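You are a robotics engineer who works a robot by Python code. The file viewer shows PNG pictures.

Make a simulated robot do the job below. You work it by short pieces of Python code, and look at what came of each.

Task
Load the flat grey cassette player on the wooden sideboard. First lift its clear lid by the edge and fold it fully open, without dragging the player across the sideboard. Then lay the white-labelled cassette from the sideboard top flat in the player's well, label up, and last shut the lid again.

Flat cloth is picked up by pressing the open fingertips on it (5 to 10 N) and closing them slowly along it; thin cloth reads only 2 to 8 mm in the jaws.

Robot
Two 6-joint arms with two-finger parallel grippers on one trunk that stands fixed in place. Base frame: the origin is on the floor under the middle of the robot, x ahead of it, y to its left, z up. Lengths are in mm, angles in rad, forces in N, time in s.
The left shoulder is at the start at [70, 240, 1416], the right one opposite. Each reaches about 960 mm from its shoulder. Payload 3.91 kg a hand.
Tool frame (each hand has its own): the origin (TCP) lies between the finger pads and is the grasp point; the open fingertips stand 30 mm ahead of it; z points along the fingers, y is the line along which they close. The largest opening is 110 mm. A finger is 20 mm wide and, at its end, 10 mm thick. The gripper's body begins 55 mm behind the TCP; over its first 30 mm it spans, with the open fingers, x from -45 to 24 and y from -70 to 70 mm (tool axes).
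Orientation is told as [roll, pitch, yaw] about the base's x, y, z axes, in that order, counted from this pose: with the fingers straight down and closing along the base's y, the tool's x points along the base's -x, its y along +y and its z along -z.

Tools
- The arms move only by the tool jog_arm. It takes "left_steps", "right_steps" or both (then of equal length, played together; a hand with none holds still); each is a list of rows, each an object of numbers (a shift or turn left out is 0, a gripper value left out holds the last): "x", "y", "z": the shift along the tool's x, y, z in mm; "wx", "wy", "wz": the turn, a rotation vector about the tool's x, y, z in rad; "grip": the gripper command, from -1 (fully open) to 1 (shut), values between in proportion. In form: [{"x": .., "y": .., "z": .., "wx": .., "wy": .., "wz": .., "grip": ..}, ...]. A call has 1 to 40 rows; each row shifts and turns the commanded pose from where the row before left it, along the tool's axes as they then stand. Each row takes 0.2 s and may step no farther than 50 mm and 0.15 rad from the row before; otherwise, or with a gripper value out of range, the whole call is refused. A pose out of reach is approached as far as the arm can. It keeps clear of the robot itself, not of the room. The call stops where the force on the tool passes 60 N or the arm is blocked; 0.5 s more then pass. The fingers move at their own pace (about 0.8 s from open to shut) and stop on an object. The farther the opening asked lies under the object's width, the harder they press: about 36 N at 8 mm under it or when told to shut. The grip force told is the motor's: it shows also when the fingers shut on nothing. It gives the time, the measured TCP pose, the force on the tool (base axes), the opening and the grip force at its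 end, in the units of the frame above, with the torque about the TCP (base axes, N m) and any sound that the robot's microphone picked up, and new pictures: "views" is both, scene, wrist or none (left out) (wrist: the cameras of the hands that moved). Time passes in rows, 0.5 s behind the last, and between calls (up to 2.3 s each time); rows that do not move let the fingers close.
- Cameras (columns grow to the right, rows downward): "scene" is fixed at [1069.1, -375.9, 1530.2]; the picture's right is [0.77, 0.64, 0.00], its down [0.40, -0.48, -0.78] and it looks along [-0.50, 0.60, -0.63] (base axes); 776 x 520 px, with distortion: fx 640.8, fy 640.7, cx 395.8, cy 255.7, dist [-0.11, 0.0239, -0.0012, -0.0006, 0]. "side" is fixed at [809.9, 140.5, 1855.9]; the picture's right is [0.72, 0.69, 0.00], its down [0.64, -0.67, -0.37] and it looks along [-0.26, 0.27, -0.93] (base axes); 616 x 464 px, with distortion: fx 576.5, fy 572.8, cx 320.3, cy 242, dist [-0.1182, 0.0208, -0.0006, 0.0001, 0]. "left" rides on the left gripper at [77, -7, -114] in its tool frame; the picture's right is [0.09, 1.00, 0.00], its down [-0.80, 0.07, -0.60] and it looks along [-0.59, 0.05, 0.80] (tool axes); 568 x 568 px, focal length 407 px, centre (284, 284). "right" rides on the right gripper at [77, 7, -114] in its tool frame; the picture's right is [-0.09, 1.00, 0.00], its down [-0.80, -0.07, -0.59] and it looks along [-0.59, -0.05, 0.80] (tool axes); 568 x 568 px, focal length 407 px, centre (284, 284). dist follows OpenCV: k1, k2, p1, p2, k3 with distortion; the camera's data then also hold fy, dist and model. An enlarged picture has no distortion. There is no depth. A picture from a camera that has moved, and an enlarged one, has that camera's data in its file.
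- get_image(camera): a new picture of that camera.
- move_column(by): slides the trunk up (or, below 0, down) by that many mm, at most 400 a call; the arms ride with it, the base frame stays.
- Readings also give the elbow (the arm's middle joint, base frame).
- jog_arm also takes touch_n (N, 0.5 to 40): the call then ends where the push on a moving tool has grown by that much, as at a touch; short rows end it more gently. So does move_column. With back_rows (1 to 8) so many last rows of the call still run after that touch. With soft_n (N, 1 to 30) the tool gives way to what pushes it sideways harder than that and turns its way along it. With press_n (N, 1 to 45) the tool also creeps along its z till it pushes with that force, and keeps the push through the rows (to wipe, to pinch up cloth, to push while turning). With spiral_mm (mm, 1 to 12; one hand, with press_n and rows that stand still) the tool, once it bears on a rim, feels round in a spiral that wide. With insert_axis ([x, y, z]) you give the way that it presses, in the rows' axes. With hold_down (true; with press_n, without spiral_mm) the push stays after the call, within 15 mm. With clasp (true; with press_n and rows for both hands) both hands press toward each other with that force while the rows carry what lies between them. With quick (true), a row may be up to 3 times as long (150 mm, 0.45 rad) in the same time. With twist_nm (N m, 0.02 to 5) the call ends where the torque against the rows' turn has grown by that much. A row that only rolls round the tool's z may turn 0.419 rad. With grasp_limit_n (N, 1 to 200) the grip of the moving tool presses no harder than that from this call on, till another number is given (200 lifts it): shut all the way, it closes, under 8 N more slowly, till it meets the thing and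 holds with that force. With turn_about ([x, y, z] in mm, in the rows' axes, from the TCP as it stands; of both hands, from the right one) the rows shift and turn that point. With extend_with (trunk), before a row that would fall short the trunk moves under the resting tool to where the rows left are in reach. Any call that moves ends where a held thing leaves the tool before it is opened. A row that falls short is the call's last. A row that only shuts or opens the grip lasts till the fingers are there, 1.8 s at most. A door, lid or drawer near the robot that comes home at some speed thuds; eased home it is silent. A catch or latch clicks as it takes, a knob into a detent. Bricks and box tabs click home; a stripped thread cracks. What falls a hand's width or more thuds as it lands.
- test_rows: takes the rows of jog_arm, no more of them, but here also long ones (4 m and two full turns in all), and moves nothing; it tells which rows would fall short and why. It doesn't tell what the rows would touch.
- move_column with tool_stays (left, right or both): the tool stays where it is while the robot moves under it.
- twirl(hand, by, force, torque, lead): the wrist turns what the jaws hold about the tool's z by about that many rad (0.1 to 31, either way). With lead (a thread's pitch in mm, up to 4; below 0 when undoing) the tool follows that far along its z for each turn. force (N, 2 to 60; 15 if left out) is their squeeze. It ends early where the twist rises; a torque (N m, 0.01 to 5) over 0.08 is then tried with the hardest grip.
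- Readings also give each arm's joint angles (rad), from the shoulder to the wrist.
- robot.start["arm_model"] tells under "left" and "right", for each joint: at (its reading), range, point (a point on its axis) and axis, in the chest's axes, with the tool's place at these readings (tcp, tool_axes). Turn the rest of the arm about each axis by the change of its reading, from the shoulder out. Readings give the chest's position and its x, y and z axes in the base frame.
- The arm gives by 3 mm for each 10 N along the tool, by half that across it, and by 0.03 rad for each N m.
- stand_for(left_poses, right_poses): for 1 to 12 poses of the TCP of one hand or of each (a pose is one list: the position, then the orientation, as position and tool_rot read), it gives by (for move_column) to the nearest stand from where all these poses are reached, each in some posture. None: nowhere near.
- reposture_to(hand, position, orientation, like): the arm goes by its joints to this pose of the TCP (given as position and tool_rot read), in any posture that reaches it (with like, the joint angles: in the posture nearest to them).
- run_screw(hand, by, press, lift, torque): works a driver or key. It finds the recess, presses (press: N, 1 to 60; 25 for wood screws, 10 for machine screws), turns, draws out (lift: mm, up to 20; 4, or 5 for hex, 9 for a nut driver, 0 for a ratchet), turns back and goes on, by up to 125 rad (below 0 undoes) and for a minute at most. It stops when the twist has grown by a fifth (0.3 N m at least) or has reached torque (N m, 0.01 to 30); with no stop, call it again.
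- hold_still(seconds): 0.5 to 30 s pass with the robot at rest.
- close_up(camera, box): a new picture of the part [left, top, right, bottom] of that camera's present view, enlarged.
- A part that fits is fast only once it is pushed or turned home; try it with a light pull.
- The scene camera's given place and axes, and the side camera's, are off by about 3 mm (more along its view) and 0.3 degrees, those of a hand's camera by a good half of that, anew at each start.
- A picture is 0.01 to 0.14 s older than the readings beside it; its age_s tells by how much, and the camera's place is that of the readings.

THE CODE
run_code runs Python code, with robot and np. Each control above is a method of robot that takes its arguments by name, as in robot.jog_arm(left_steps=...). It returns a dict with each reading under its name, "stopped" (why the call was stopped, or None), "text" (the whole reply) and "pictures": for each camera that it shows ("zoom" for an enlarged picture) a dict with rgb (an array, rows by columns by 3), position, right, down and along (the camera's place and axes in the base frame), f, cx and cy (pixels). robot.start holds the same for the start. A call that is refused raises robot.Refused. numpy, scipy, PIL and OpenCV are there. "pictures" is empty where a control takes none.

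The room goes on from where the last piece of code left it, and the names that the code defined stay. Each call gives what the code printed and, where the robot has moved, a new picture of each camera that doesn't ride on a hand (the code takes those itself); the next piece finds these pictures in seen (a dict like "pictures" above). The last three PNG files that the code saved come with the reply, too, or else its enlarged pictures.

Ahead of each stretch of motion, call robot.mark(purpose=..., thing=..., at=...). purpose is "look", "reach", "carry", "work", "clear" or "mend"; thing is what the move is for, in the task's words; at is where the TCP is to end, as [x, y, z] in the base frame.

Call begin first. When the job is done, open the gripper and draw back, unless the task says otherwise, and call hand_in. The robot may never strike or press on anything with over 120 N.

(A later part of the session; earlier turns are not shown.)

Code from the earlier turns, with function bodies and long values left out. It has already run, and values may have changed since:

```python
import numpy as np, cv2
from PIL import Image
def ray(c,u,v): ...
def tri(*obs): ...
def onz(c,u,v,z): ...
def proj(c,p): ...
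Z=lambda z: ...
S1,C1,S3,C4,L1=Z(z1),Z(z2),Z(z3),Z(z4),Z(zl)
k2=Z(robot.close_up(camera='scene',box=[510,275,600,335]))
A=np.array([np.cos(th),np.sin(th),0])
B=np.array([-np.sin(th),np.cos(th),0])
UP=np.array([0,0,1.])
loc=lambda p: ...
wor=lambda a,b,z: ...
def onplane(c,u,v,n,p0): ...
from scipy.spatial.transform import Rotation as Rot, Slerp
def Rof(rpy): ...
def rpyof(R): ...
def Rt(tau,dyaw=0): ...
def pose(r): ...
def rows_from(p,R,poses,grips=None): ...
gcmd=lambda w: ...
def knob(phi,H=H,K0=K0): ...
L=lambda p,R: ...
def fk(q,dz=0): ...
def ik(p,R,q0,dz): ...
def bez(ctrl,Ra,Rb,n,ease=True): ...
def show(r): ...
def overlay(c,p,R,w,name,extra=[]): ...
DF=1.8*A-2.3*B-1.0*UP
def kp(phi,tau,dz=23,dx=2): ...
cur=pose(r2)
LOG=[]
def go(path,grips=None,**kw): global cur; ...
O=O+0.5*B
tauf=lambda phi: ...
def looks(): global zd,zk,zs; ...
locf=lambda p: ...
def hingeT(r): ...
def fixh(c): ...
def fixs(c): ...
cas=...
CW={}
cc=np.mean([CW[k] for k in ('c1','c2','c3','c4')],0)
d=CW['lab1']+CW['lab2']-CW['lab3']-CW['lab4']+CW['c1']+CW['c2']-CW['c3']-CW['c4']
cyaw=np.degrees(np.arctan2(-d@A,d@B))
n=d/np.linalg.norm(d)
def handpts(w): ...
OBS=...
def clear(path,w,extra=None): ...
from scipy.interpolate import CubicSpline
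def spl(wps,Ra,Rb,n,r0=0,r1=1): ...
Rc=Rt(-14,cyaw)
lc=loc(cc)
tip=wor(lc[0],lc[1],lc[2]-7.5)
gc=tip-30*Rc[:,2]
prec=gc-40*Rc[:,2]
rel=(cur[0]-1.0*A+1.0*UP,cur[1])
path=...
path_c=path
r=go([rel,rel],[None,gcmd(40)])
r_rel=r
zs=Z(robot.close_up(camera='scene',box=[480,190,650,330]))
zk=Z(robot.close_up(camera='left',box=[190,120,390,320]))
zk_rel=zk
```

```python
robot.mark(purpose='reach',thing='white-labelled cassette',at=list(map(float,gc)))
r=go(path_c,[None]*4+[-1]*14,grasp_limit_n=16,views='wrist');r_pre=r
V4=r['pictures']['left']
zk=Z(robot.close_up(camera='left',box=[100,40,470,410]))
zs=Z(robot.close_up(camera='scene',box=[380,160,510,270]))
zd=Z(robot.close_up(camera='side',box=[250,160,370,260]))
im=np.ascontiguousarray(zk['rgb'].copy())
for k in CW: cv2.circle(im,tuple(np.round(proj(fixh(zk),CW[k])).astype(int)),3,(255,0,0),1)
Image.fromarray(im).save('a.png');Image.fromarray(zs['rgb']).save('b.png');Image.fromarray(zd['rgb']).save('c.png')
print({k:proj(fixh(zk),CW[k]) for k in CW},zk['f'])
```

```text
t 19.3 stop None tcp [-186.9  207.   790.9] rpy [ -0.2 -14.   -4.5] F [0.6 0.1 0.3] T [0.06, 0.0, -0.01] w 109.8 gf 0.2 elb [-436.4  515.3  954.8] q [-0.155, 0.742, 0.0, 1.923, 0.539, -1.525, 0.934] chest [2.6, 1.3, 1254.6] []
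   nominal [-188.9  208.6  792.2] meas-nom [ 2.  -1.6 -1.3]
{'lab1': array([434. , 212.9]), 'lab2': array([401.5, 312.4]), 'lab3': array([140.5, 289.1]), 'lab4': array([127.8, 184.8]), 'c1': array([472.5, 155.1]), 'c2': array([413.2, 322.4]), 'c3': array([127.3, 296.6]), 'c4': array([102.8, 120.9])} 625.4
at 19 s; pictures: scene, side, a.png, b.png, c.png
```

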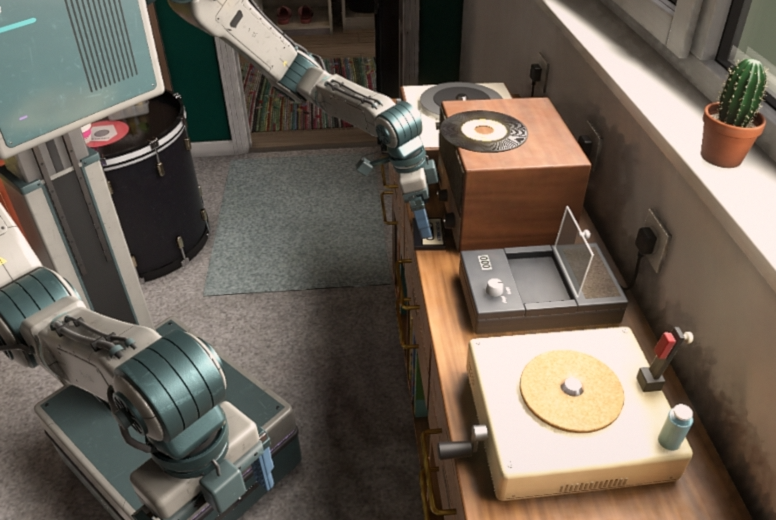

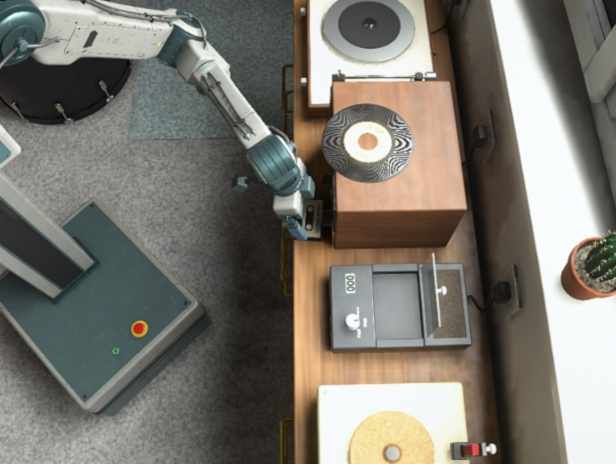

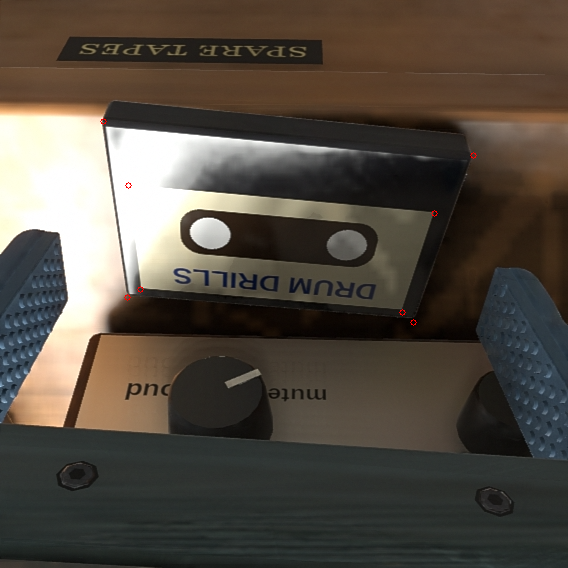

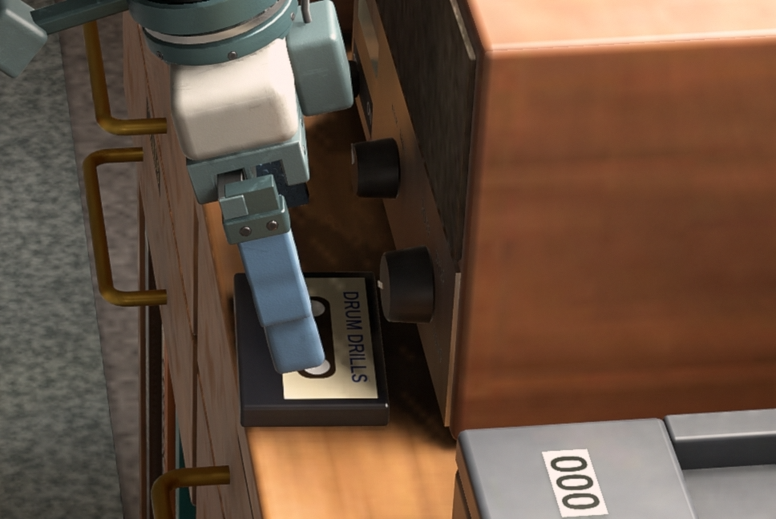

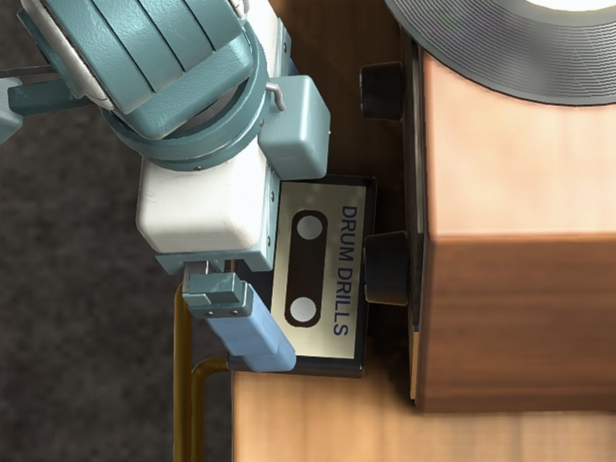

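```python
off_pre=pose(r_pre)[0]-cur[0]
cur=(pose(r_pre)[0],cur[1])
gc2=gc+0.4*UP
r=go(bez([cur[0],gc2],cur[1],Rc,6))
if abs(r['left_contact_force'][2])<4 and not r['stopped']:
    r=go([cur],[1],grasp_limit_n=16)
r_grasp=r
zk=Z(robot.close_up(camera='left',box=[100,40,470,410]));zk_grasp=zk
zs=Z(robot.close_up(camera='scene',box=[395,185,495,265]))
```

```text
t 21.1 stop None tcp [-180.7  208.5  754. ] rpy [ -0.2 -14.   -4.5] F [-0.2 -0.4  1.4] T [-0.02, 0.01, 0.0] w 109.8 gf 0.1 elb [-449.5  500.5  936.3] q [-0.147, 0.677, 0.0, 1.826, 0.485, -1.457, 0.869] chest [2.6, 1.3, 1254.6] []
   nominal [-179.3  207.9  753.8] meas-nom [-1.5  0.6  0.2]
t 23.4 stop None tcp [-181.4  209.9  755.2] rpy [ -0.3 -13.8  -4.6] F [ 0.6 -0.1 -0.6] T [0.01, 0.0, -0.02] w 99.2 gf 13.5 elb [-450.6  500.9  940.1] q [-0.147, 0.679, 0.0, 1.827, 0.49, -1.461, 0.869] chest [2.6, 1.3, 1254.6] []
   nominal [-179.3  207.9  753.8] meas-nom [-2.2  2.1  1.4]
at 23 s; pictures: scene, side, 069_zoom.png, 070_zoom.png
```

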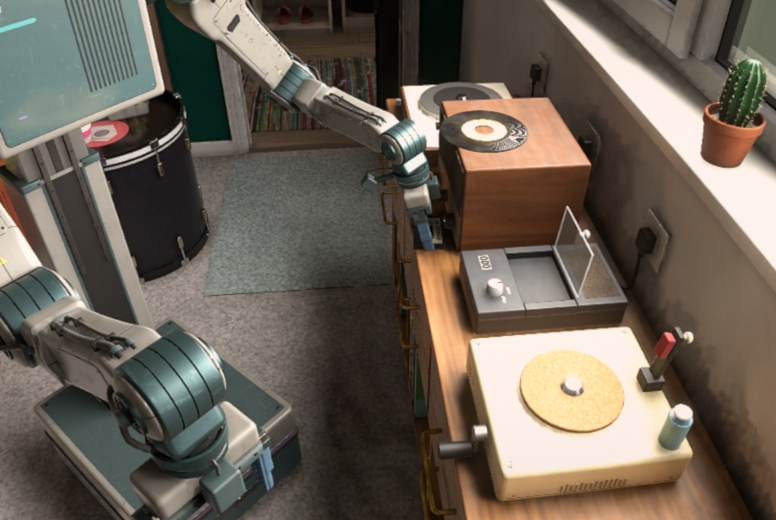

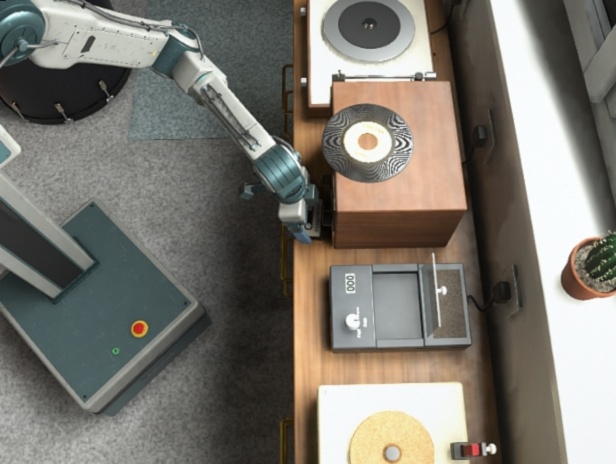

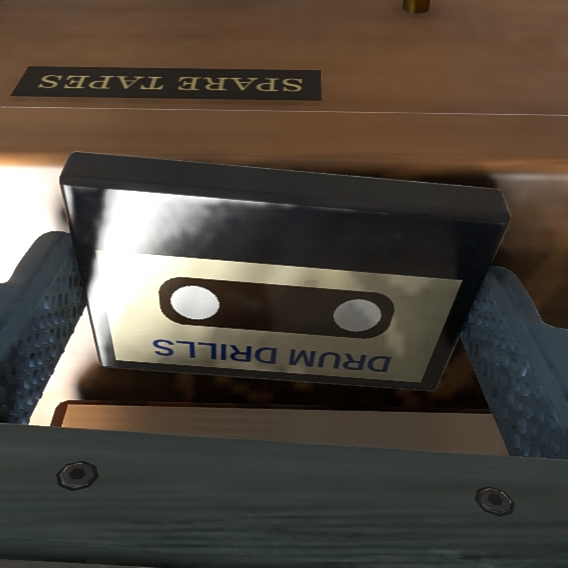

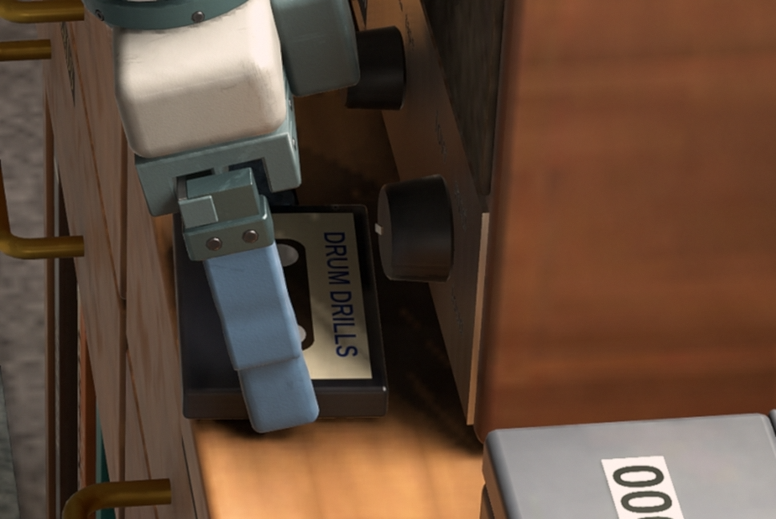

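```python
Rw=Rt(-14,0)
t2p=lambda a,b,z,R=Rw:wor(a,b,z)-30*R[:,2]
g0=cur[0].copy()
cpts=np.array([Rc.T@(CW['c4']+(CW['c3']-CW['c4'])*u+(CW['c1']-CW['c4'])*v-UP*h-g0) for u in np.linspace(0,1,5) for v in np.linspace(0,1,9) for h in (0,12)])
lead=[(g0-3*A+3*UP,Rc),(g0-11*A+7*UP,Rc)]
prew=t2p(-3,0,792)
wps=np.array([lead[-1][0],g0-24*A+24*UP,t2p(-205,185,790),t2p(-200,120,825),t2p(-160,40,838),t2p(-80,3,835),t2p(-18,0,815),prew])
s=np.r_[0,np.cumsum(np.linalg.norm(np.diff(wps,axis=0),axis=1))]
path=lead+spl(wps,Rc,Rw,15,0.15,0.8)
for pp,RR in path: print(loc(pp+30*RR[:,2]))
print(clear([cur]+path,100,cpts));print(clear(path[1:],100,cpts))
t=robot.test_rows(left_steps=rows_from(*cur,path+[(t2p(-2,0,763),Rw)]))['text'];print(t)
if t.startswith('every'):
    robot.mark(purpose='carry',thing='white-labelled cassette',at=list(map(float,t2p(-2,0,764.6))))
    r=go(path,views='wrist');r_prew=r
    zk=Z(robot.close_up(camera='left',box=[100,40,470,410]))
    zs=Z(robot.close_up(camera='scene',box=[480,190,650,330]))
    V5=r['pictures']['left']
    Image.fromarray(V5['rgb']).save('l.png');Image.fromarray(zk['rgb']).save('a.png');Image.fromarray(zs['rgb']).save('b.png')
```

```text
[-175.   207.3  727.6]
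[-183.   207.3  731.6]
[-190.8  207.8  741. ]
[-199.8  205.3  756.7]
[-204.4  194.1  778.3]
[-205.2  173.3  800. ]
[-203.9  145.   816.3]
[-198.1  111.4  827.2]
[-185.6   76.6  834.1]
[-165.3   45.4  837.6]
[-137.5   22.5  838.4]
[-104.7    8.4  837. ]
[-70.9   1.8 834.1]
[-41.    0.  828.3]
[-20.2  -0.  817.1]
[ -8.9   0.  802.8]
[ -3.  -0. 792.]
{'radio': (10.4, 0), 'record': (29.2, 0), 'rknob': (1.6, 1), 'rknob2': (8.4, 1), 'lid': (17.8, 16), 'player': (8.6, 16), 'dial': (22.3, 14), 'tt': (86.7, 16)}
{'radio': (21.4, 0), 'record': (37.9, 0), 'rknob': (4.3, 0), 'rknob2': (8.5, 0), 'lid': (17.8, 14), 'player': (8.6, 14), 'dial': (22.3, 12), 'tt': (86.7, 14)}
every row is in reach
t 27.3 stop None tcp [-12.4   3.5 822.2] rpy [ -0.2 -14.    0. ] F [-0.4  0.8 -1.5] T [0.02, 0.03, -0.02] w 99.2 gf 13.7 elb [-350.9  219.8  950. ] q [0.625, 0.323, 0.0, 1.145, 0.122, -1.585, 0.632] chest [5.2, 0.4, 1254.0] []
   nominal [-10.3  -0.  821.1] meas-nom [-2.2  3.5  1.1]
at 27 s; pictures: scene, side, l.png, a.png, b.png
```

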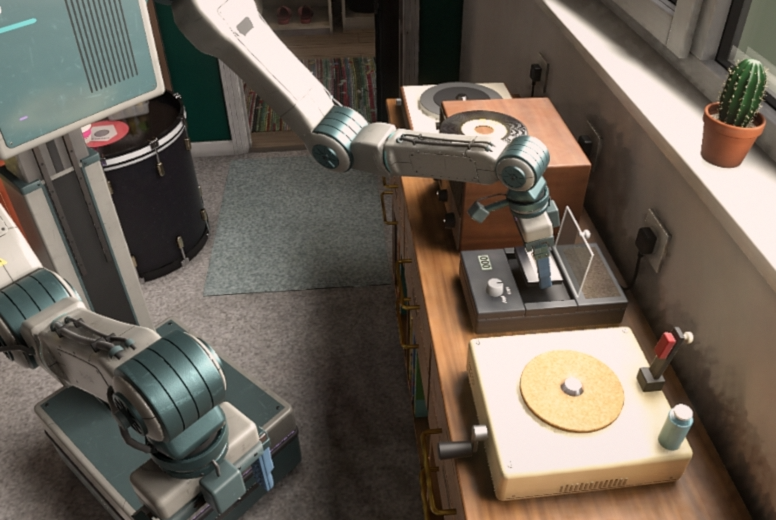

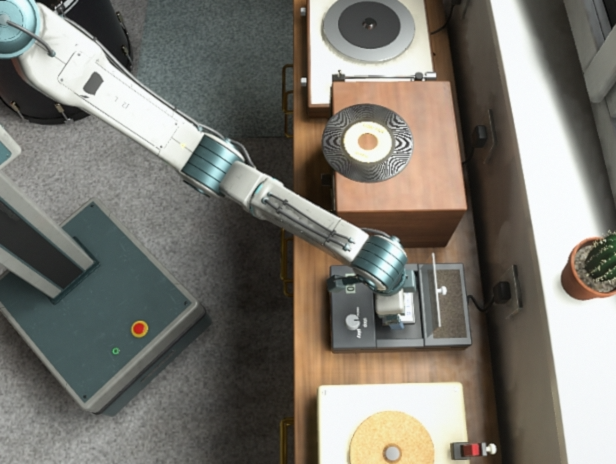

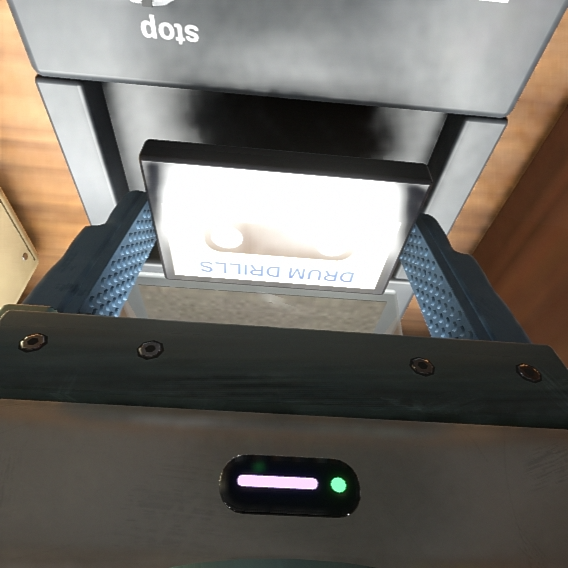

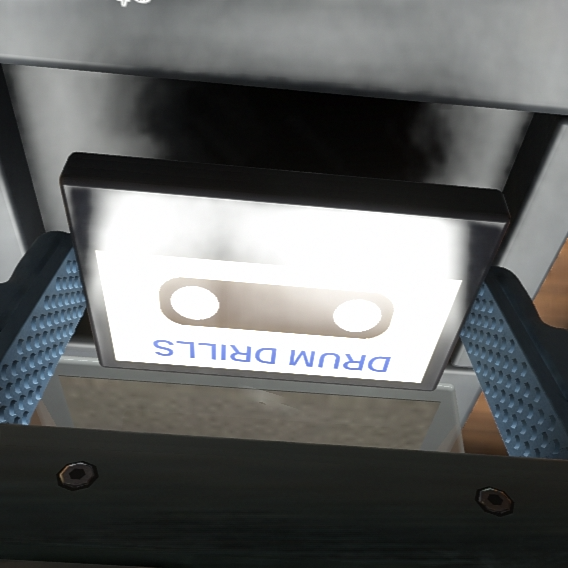

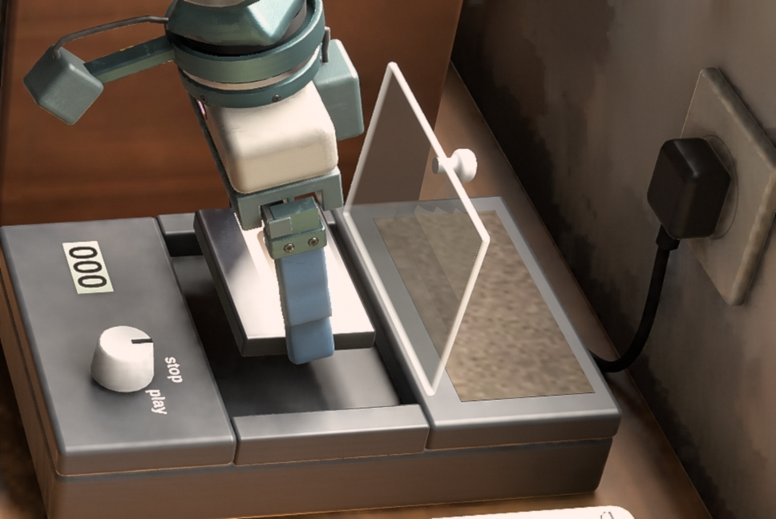

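```python
qs=[loc(onz(fixh(V5),u,v,775.5)) for u,v in ((36,77),(508,119),(80,80),(466,116))];print(qs)
db=np.mean([q[1] for q in qs]);da=np.mean([q[0] for q in qs])+46;print(da,db)
assert abs(db)<4 and abs(da)<4
cur=(pose(r_prew)[0],cur[1])
path=[(t2p(-2.5+da/2,db,z),Rw) for z in (786,781,776,772,769,767,765.5,764.5,763.5,762.5,761.5)]
r=go(path,touch_n=3);r_set=r
zk=Z(robot.close_up(camera='left',box=[20,0,548,400]))
zs=Z(robot.close_up(camera='scene',box=[480,210,620,320]))
```

```text
[array([-45.6, -81.8, 775.5]), array([-47.1,  82.7, 775.5]), array([-46.1, -67. , 775.5]), array([-46.7,  67.5, 775.5])]
-0.3830411147578019 0.36141956456745916
t 30.3 stop stopped in row 11 (left hand): the force on the tool changed by as much as was asked; the commanded pose now lies on the row's line, as far along as the tool got tcp [ -9.   -1.3 792.2] rpy [ -0.2 -14.    0. ] F [-0.4 -0.  -0.3] T [-0.02, 0.01, 0.02] w 99.2 gf 14.1 elb [-350.8  210.8  950.4] q [0.634, 0.302, 0.0, 1.054, 0.105, -1.501, 0.628] chest [5.2, 0.3, 1254.0] []
   nominal [ -9.   -1.3 792.2] meas-nom [0. 0. 0.]
time: 30.3
left_position: [709.5, 453.8, 792.2]
left_tool_rot: [-0.004, -0.244, 0.782]
left_contact_force: [-0.3, -0.3, -0.3]
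left_torque: [-0.02, 0.01, 0.02]
left_gripper_width: 99.2
left_gripper_force: 14.1
left_joint angles: [0.634, 0.302, 0.0, 1.054, 0.105, -1.501, 0.628]
left_elbow: [317.5, 363.5, 950.4]
right_position: [725.6, -239.3, 943.5]
right_tool_rot: [-0.003, 0.003, -0.001]
right_contact_force: [-0.2, -0.1, 0.2]
right_torque: [-0.06, -0.01, -0.03]
right_gripper_width: 110.1
right_gripper_force: 0.1
right_joint angles: [0.838, 0.0, 0.0, 1.183, -0.002, -2.019, 0.0]
right_elbow: [391.6, -239.7, 995.0]
left joints allow a turn about the tool's z of: [3.491, -2.269]
trunk travel left (down, up): [-751.0, 189.0]
chest position: [5.2, 0.3, 1254.0]
chest axes: [[1.0, 0.0, -0.004], [0.0, 1.0, -0.0007], [0.004, 0.0007, 1.0]]
stopped in row 11 (left hand): the force on the tool changed by as much as was asked; the commanded pose now lies on the row's line, as far along as the tool got
at 30 s; pictures: scene, side, 078_zoom.png, 079_zoom.png
```

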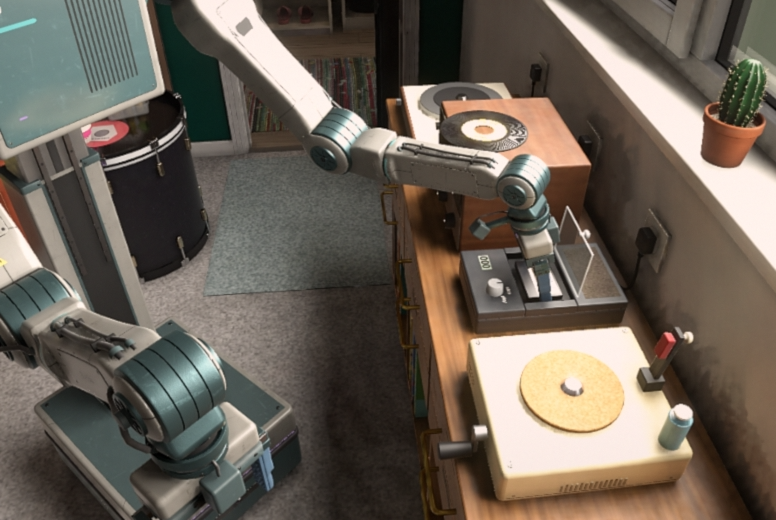

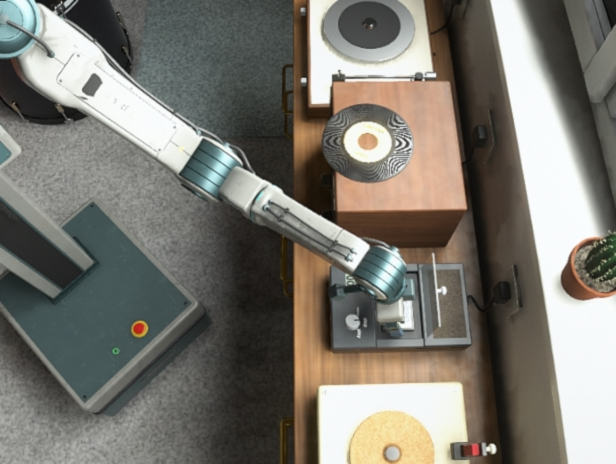

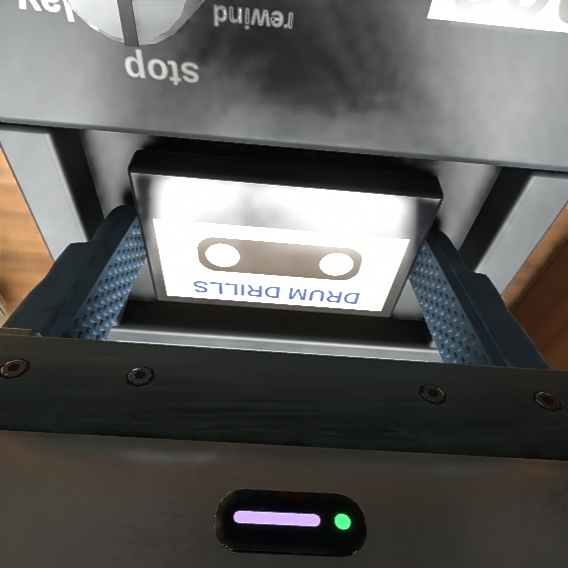

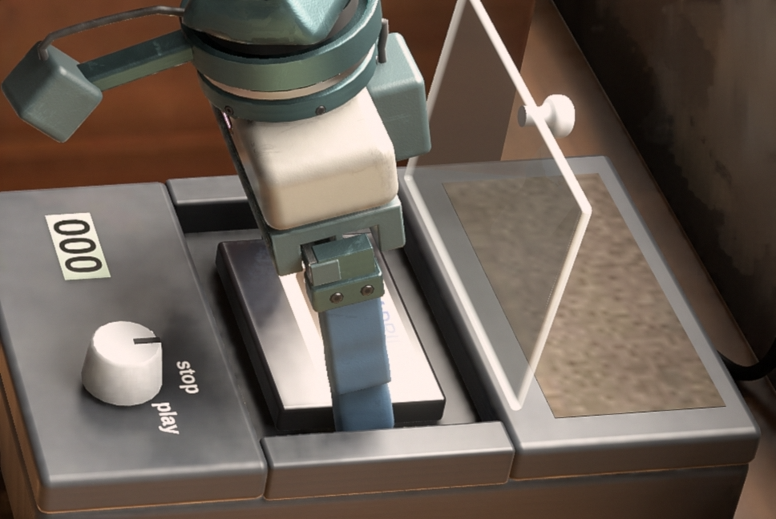

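```python
robot.mark(purpose='clear',thing='white-labelled cassette',at=list(map(float,cur[0])))
r=go([cur],[gcmd(107.5)])
Rk=rel[1]
prek=rel[0]+28*UP+3*A
path=spl([cur[0],cur[0]+30*UP-2*A,cur[0]+85*UP+0*A,wor(8,0,920),wor(45,0,936),wor(67,0,927),prek],cur[1],Rk,13,0.2,0.9)
for pp,RR in path: print(loc(pp+30*RR[:,2]))
c_=clear(path[2:],107);print(c_)
t=robot.test_rows(left_steps=rows_from(*cur,path))['text'];print(t)
if t.startswith('every') and r['left_gripper_width']>104:
    robot.mark(purpose='reach',thing='edge of the clear lid',at=list(map(float,rel[0])))
    r=go(path,[None]*4+[gcmd(32)]*9,views='wrist');r_prek=r
    looks()
```

```text
t 31.1 stop None tcp [ -9.   -0.8 791.7] rpy [ -0.1 -14.    0. ] F [0.4 0.4 0.7] T [-0.01, -0.02, -0.01] w 107.2 gf 0.0 elb [-350.8  210.8  950.4] q [0.634, 0.302, 0.0, 1.052, 0.103, -1.499, 0.628] chest [5.0, 0.2, 1254.0] []
   nominal [ -9.   -1.3 792.2] meas-nom [-0.   0.6 -0.5]
[ -2.3  -1.4 770.5]
[ -3.2  -1.4 782.3]
[ -4.   -1.5 797.8]
[ -4.3  -1.6 816. ]
[ -3.5  -1.6 836.3]
[ -0.3  -1.2 858.1]
[  6.8  -0.4 879.2]
[ 19.9   0.  895.9]
[ 38.2   0.  905.2]
[ 57.5  -0.  906. ]
[ 71.6  -0.  899.3]
[ 76.5   0.  889.1]
[ 77.7  -0.  881.4]
{'radio': (66.0, 0), 'record': (124.0, 0), 'rknob': (156.5, 0), 'rknob2': (222.6, 0), 'lid': (10.2, 9), 'player': (17.1, 0), 'dial': (59.1, 0), 'tt': (82.8, 0)}
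every row is in reach
t 34.4 stop None tcp [ 71.   -1.1 913.8] rpy [  0.2 -11.9   0.1] F [ 0.4 -0.4  0.3] T [0.03, -0.03, 0.01] w 63.1 gf 0.3 elb [-280.9  176.8 1048.4] q [0.941, 0.37, 0.0, 0.815, 0.117, -1.6, 0.513] chest [5.4, 0.4, 1254.0] []
   nominal [ 71.7  -0.  910.8] meas-nom [-0.7 -1.1  3. ]
at 36 s; pictures: scene, side, 084_zoom.png, 085_zoom.png, 086_zoom.png
```

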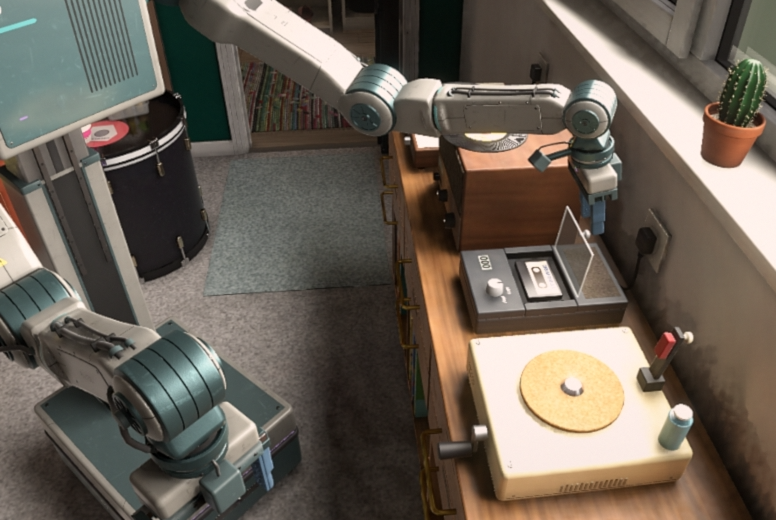

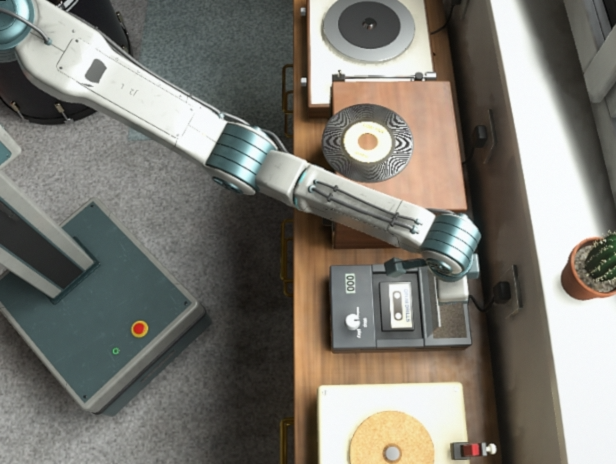

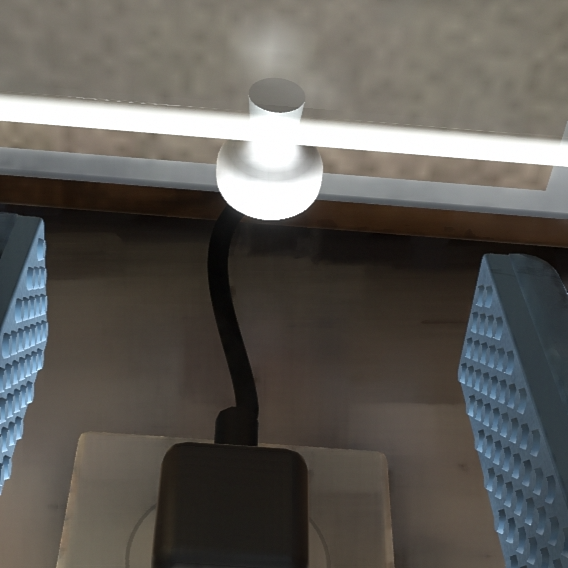

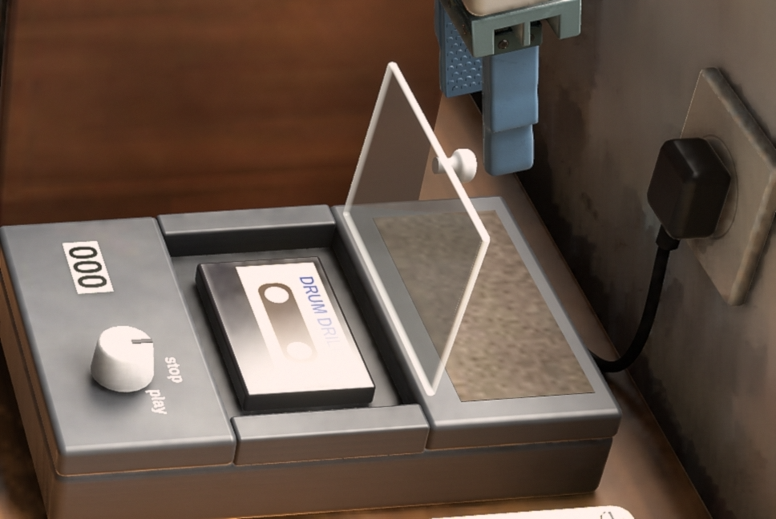

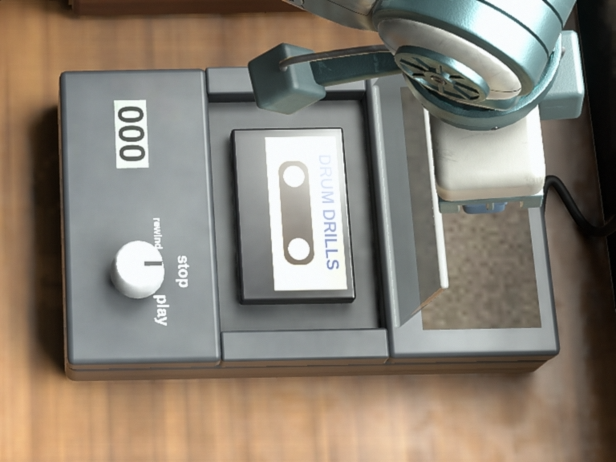

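```python
gi=robot.get_image(camera='left');V6=gi['pictures']['left'];print(gi['text'][:300])
zk=Z(robot.close_up(camera='left',box=[190,120,390,320]))
n_l=np.sin(np.radians(95))*A+np.cos(np.radians(95))*UP
for c,uv,uv2,wd in ((zk_rel,(272,241),(264,319),120),(zk,(277,95),(269.5,175),105.5)):
    o,d=ray(fixh(c),*uv2);dep=16.1*c['f']/wd
    print(loc(onplane(fixh(c),*uv,n_l,wor(56.8,0,865))),loc(onz(fixh(c),*uv,864)),loc(o+d*dep/(d@c['along'])))
print(loc(pose(r_rel)[0]),loc(pose(r_prek)[0]))
print(loc(fk(r_rel['left_joint angles'],-160)[0]),loc(fk(r_prek['left_joint angles'],-160)[0]))
```

```text
taken
[ 57.    1.  867.6] [ 59.7   1.2 864. ] [ 73.9   1.3 862.4]
[ 56.9   0.4 866.1] [ 58.1   0.5 864. ] [ 73.9   0.8 860.1]
[ 68.7  -0.1 883.3] [ 71.   -1.1 913.8]
[ 65.3   1.9 884.9] [ 68.6   2.5 916.8]
at 36 s; pictures: 089_zoom.png
```

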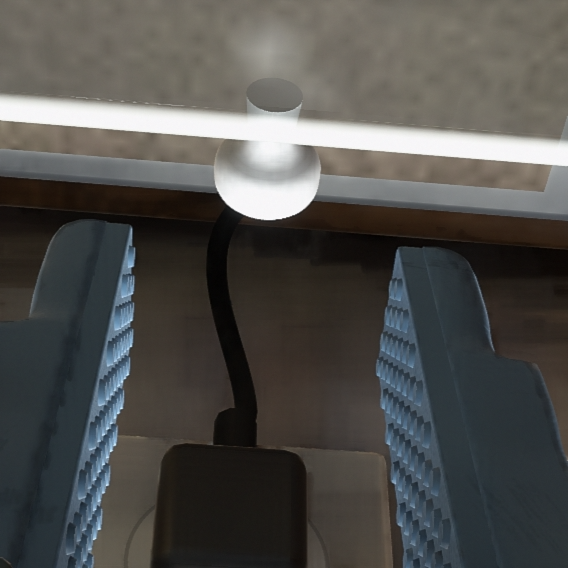

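```python
cur=(wor(71.5,-0.5,914.3),cur[1])
gk=(wor(69,0,882.4),Rk)
path=bez([cur[0],wor(71.5,0,895),gk[0]],cur[1],Rk,4)
r=go(path+[gk],[None]*4+[1],grasp_limit_n=6)
looks()
```

```text
t 38.5 stop None tcp [ 68.9  -0.4 880.8] rpy [  0.1 -11.8   0. ] F [0.2 0.1 0.5] T [0.02, -0.02, 0.0] w 15.6 gf 4.8 elb [-287.5  177.7 1042. ] q [0.918, 0.361, 0.0, 0.768, 0.117, -1.534, 0.517] chest [5.4, 0.4, 1254.0] []
   nominal [ 69.   -0.  882.4] meas-nom [-0.1 -0.4 -1.6]
at 39 s; pictures: scene, side, 091_zoom.png, 092_zoom.png, 093_zoom.png
```

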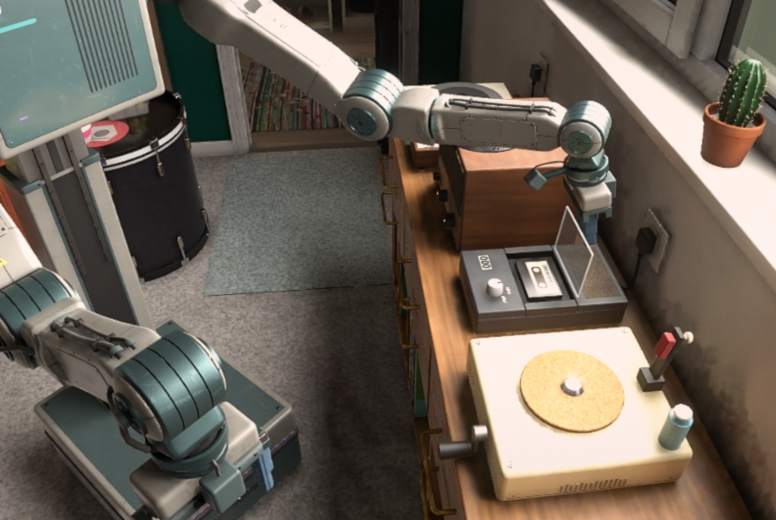

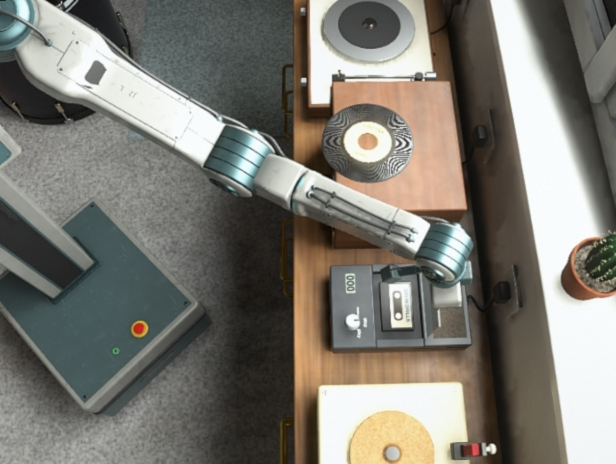

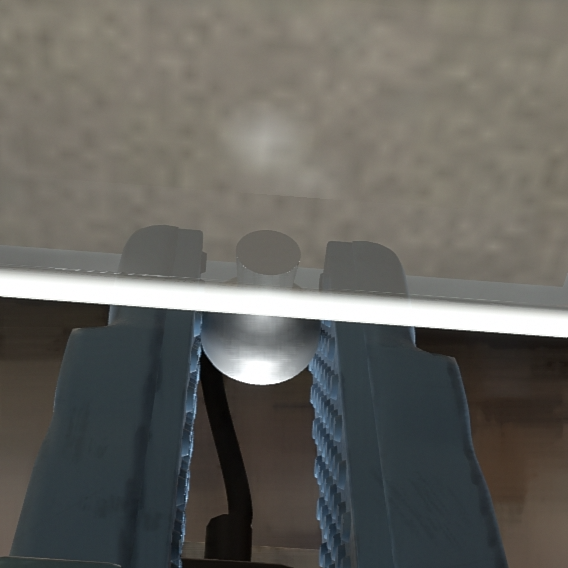

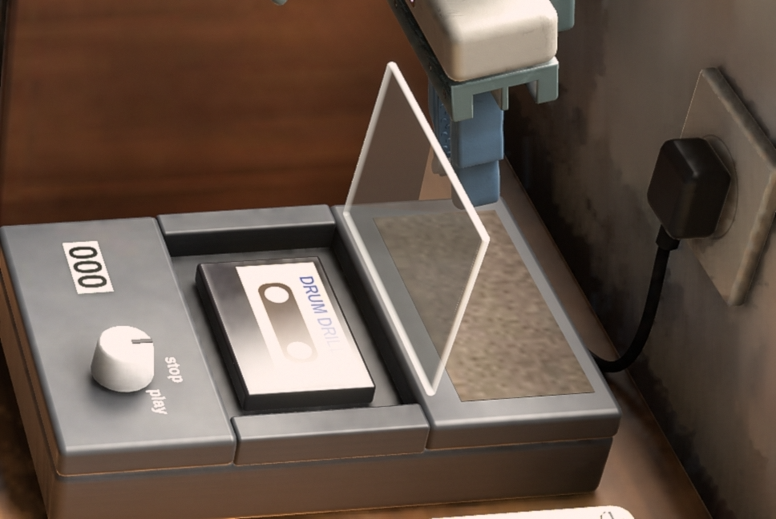

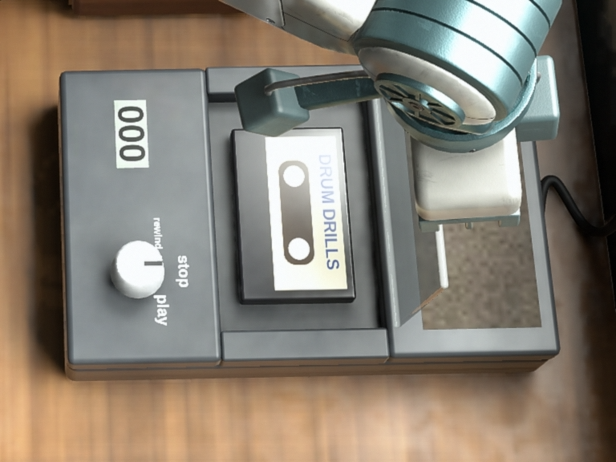

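```python
robot.mark(purpose='work',thing='clear lid',at=list(map(float,kp(0,-35)[0])))
path=[kp(f,tauf(f)) for f in (93,88,81,74,67,60,53,46,39,32,25,19,14,10,7,5)]
r=go(path)
if not r['stopped'] and np.linalg.norm(r['left_contact_force'])<5:
    r=go([kp(f,-35+max(f,0)/4) for f in (3.5,2.3,1.3,0.5,-0.3,-1.0,-1.7,-2.4)],touch_n=3)
print(hingeT(r))
looks()
```

```text
t 42.2 stop None tcp [-43.   -0.5 820.2] rpy [ -0.1 -34.1  -0.1] F [ 4.  -2.1 -1.4] T [0.0, -0.06, 0.01] w 15.7 gf 5.5 elb [-417.3  237.5  900.1] q [0.426, 0.239, 0.0, 1.419, -0.166, -1.395, 0.721] chest [4.9, 1.1, 1255.6] []
   nominal [-45.4   0.  823.3] meas-nom [ 2.3 -0.5 -3.1]
t 44.1 stop None tcp [-46.8   0.4 812.7] rpy [ -0.1 -35.4  -0.2] F [ 6.2 -2.  -0.2] T [0.07, -0.13, 0.0] w 15.7 gf 4.8 elb [-422.5  238.3  899.1] q [0.408, 0.23, 0.0, 1.417, -0.192, -1.361, 0.731] chest [4.9, 1.0, 1255.6] []
   nominal [-48.2  -0.  812.5] meas-nom [1.4 0.4 0.2]
0.03714766104677368
at 44 s; pictures: scene, side, 097_zoom.png, 098_zoom.png, 099_zoom.png
```

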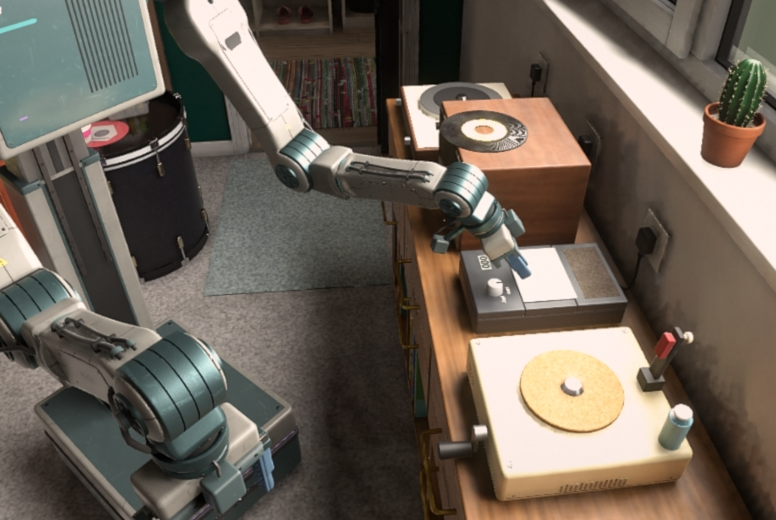

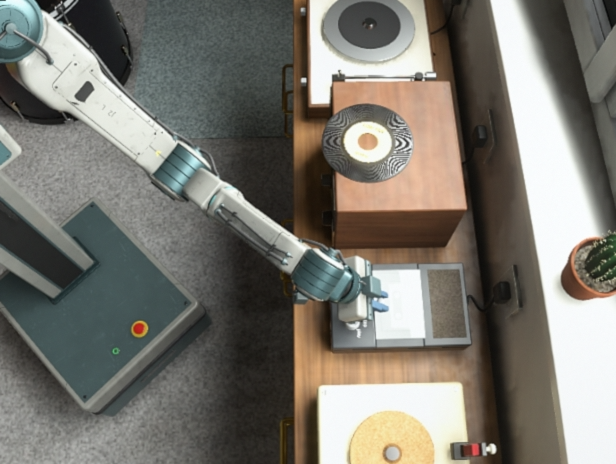

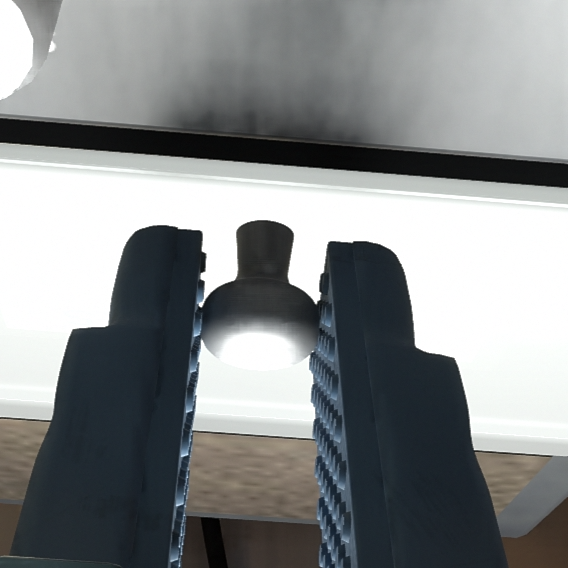

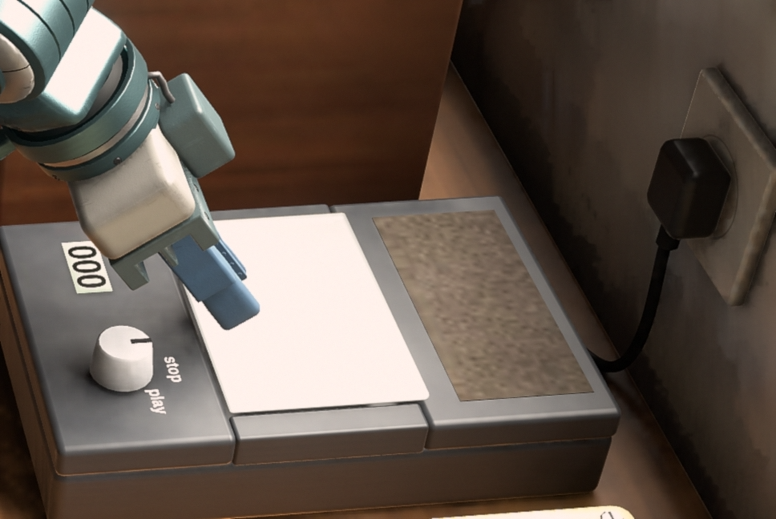

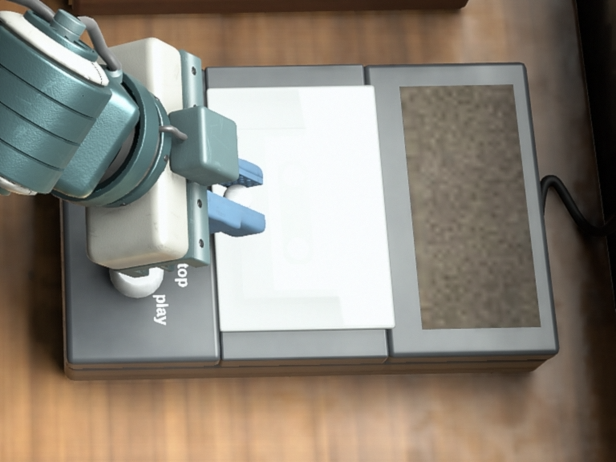

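```python
k2b=Z(robot.close_up(camera='scene',box=[510,275,600,335]))
Image.fromarray(np.vstack([k2['rgb'][150:400],k2b['rgb'][150:400]])).save('a.png')
Image.fromarray(np.hstack([k2['rgb'][170:310,50:200],k2b['rgb'][170:310,50:200]])).resize((900,420),Image.BICUBIC).save('b.png')
```

```text
at 44 s; pictures: a.png, b.png
```

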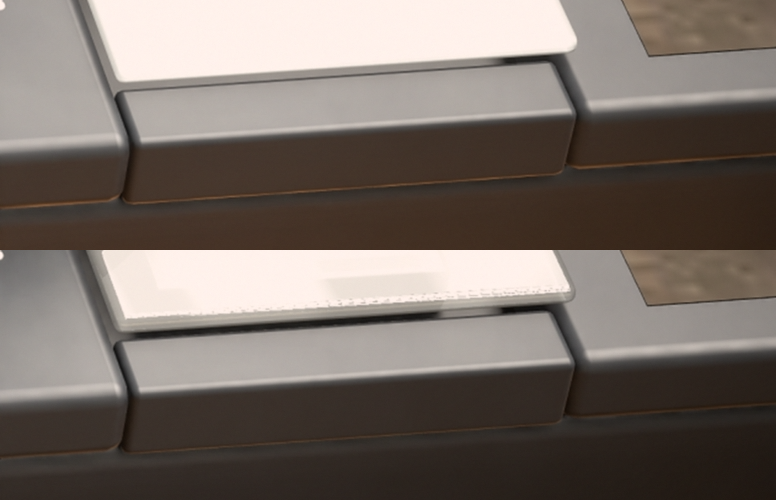

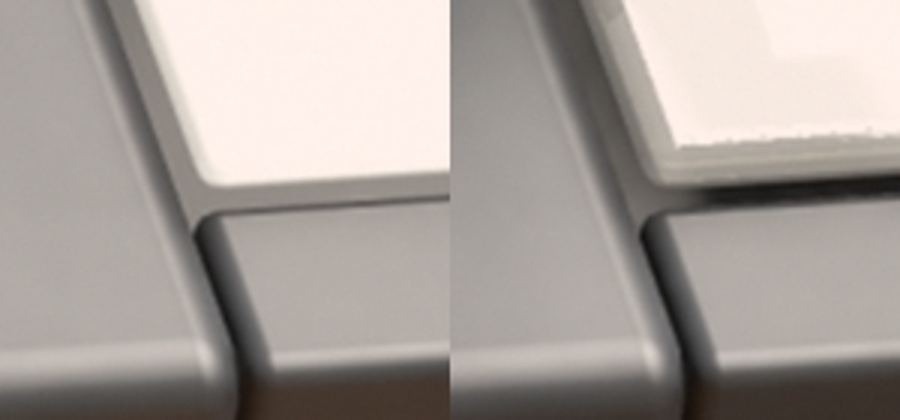

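```python
p1=(cur[0]+1.0*A-0.3*B,cur[1])
end=wor(-140,0,950)
path=bez([p1[0],end],cur[1],cur[1],8)
print(clear(path,110))
robot.mark(purpose='clear',thing='clear lid',at=list(map(float,end)))
r=go([p1,p1]+path,[None,gcmd(36)]+[-1]*8)
f1=Z(robot.close_up(camera='side',box=[315,245,485,375]))
f2=Z(robot.close_up(camera='scene',box=[450,225,640,350]))
f3=Z(robot.close_up(camera='scene',box=[395,185,495,265]))
Image.fromarray(np.hstack([S1['rgb'],f1['rgb']])).save('a.png')
Image.fromarray(np.hstack([C1['rgb'],f2['rgb']])).save('b.png')
Image.fromarray(np.hstack([C4['rgb'],f3['rgb']])).save('c.png')
print(r['text'])
```

```text
{'radio': (65.2, 2), 'record': (123.2, 3), 'rknob': (131.0, 0), 'rknob2': (204.4, 0), 'lid': (75.6, 0), 'player': (15.8, 0), 'dial': (20.4, 0), 'tt': (81.5, 0)}
t 46.8 stop None tcp [-141.2   -2.4  946.5] rpy [ -0.  -35.1   0.1] F [-0.7 -0.1 -0.2] T [-0.01, 0.0, 0.02] w 109.7 gf 0.1 elb [-448.6  212.4  889.4] q [0.398, 0.133, 0.0, 1.871, -0.293, -1.798, 0.625] chest [4.8, -0.2, 1255.2] []
   nominal [-140.    0.  950.] meas-nom [-1.2 -2.4 -3.5]
time: 46.8
left_position: [616.5, 359.9, 946.5]
left_tool_rot: [0.0, -0.612, 0.783]
left_contact_force: [-0.4, -0.6, -0.2]
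left_torque: [-0.01, 0.0, 0.02]
left_gripper_width: 109.7
left_gripper_force: 0.1
left_joint angles: [0.398, 0.133, 0.0, 1.871, -0.293, -1.798, 0.625]
left_elbow: [247.0, 295.7, 889.4]
right_position: [724.7, -238.9, 941.9]
right_tool_rot: [-0.003, 0.003, -0.001]
right_contact_force: [-0.4, 0.1, 0.3]
right_torque: [-0.02, 0.0, 0.0]
right_gripper_width: 110.1
right_gripper_force: 0.1
right_joint angles: [0.838, 0.0, 0.0, 1.182, -0.002, -2.018, 0.0]
right_elbow: [386.8, -239.1, 996.5]
left joints allow a turn about the tool's z of: [3.491, -2.269]
trunk travel left (down, up): [-751.0, 189.0]
chest position: [4.8, -0.2, 1255.2]
chest axes: [[1.0, 0.0, -0.0034], [0.0, 1.0, -0.0001], [0.0034, 0.0001, 1.0]]
at 47 s; pictures: scene, side, a.png, b.png, c.png
```

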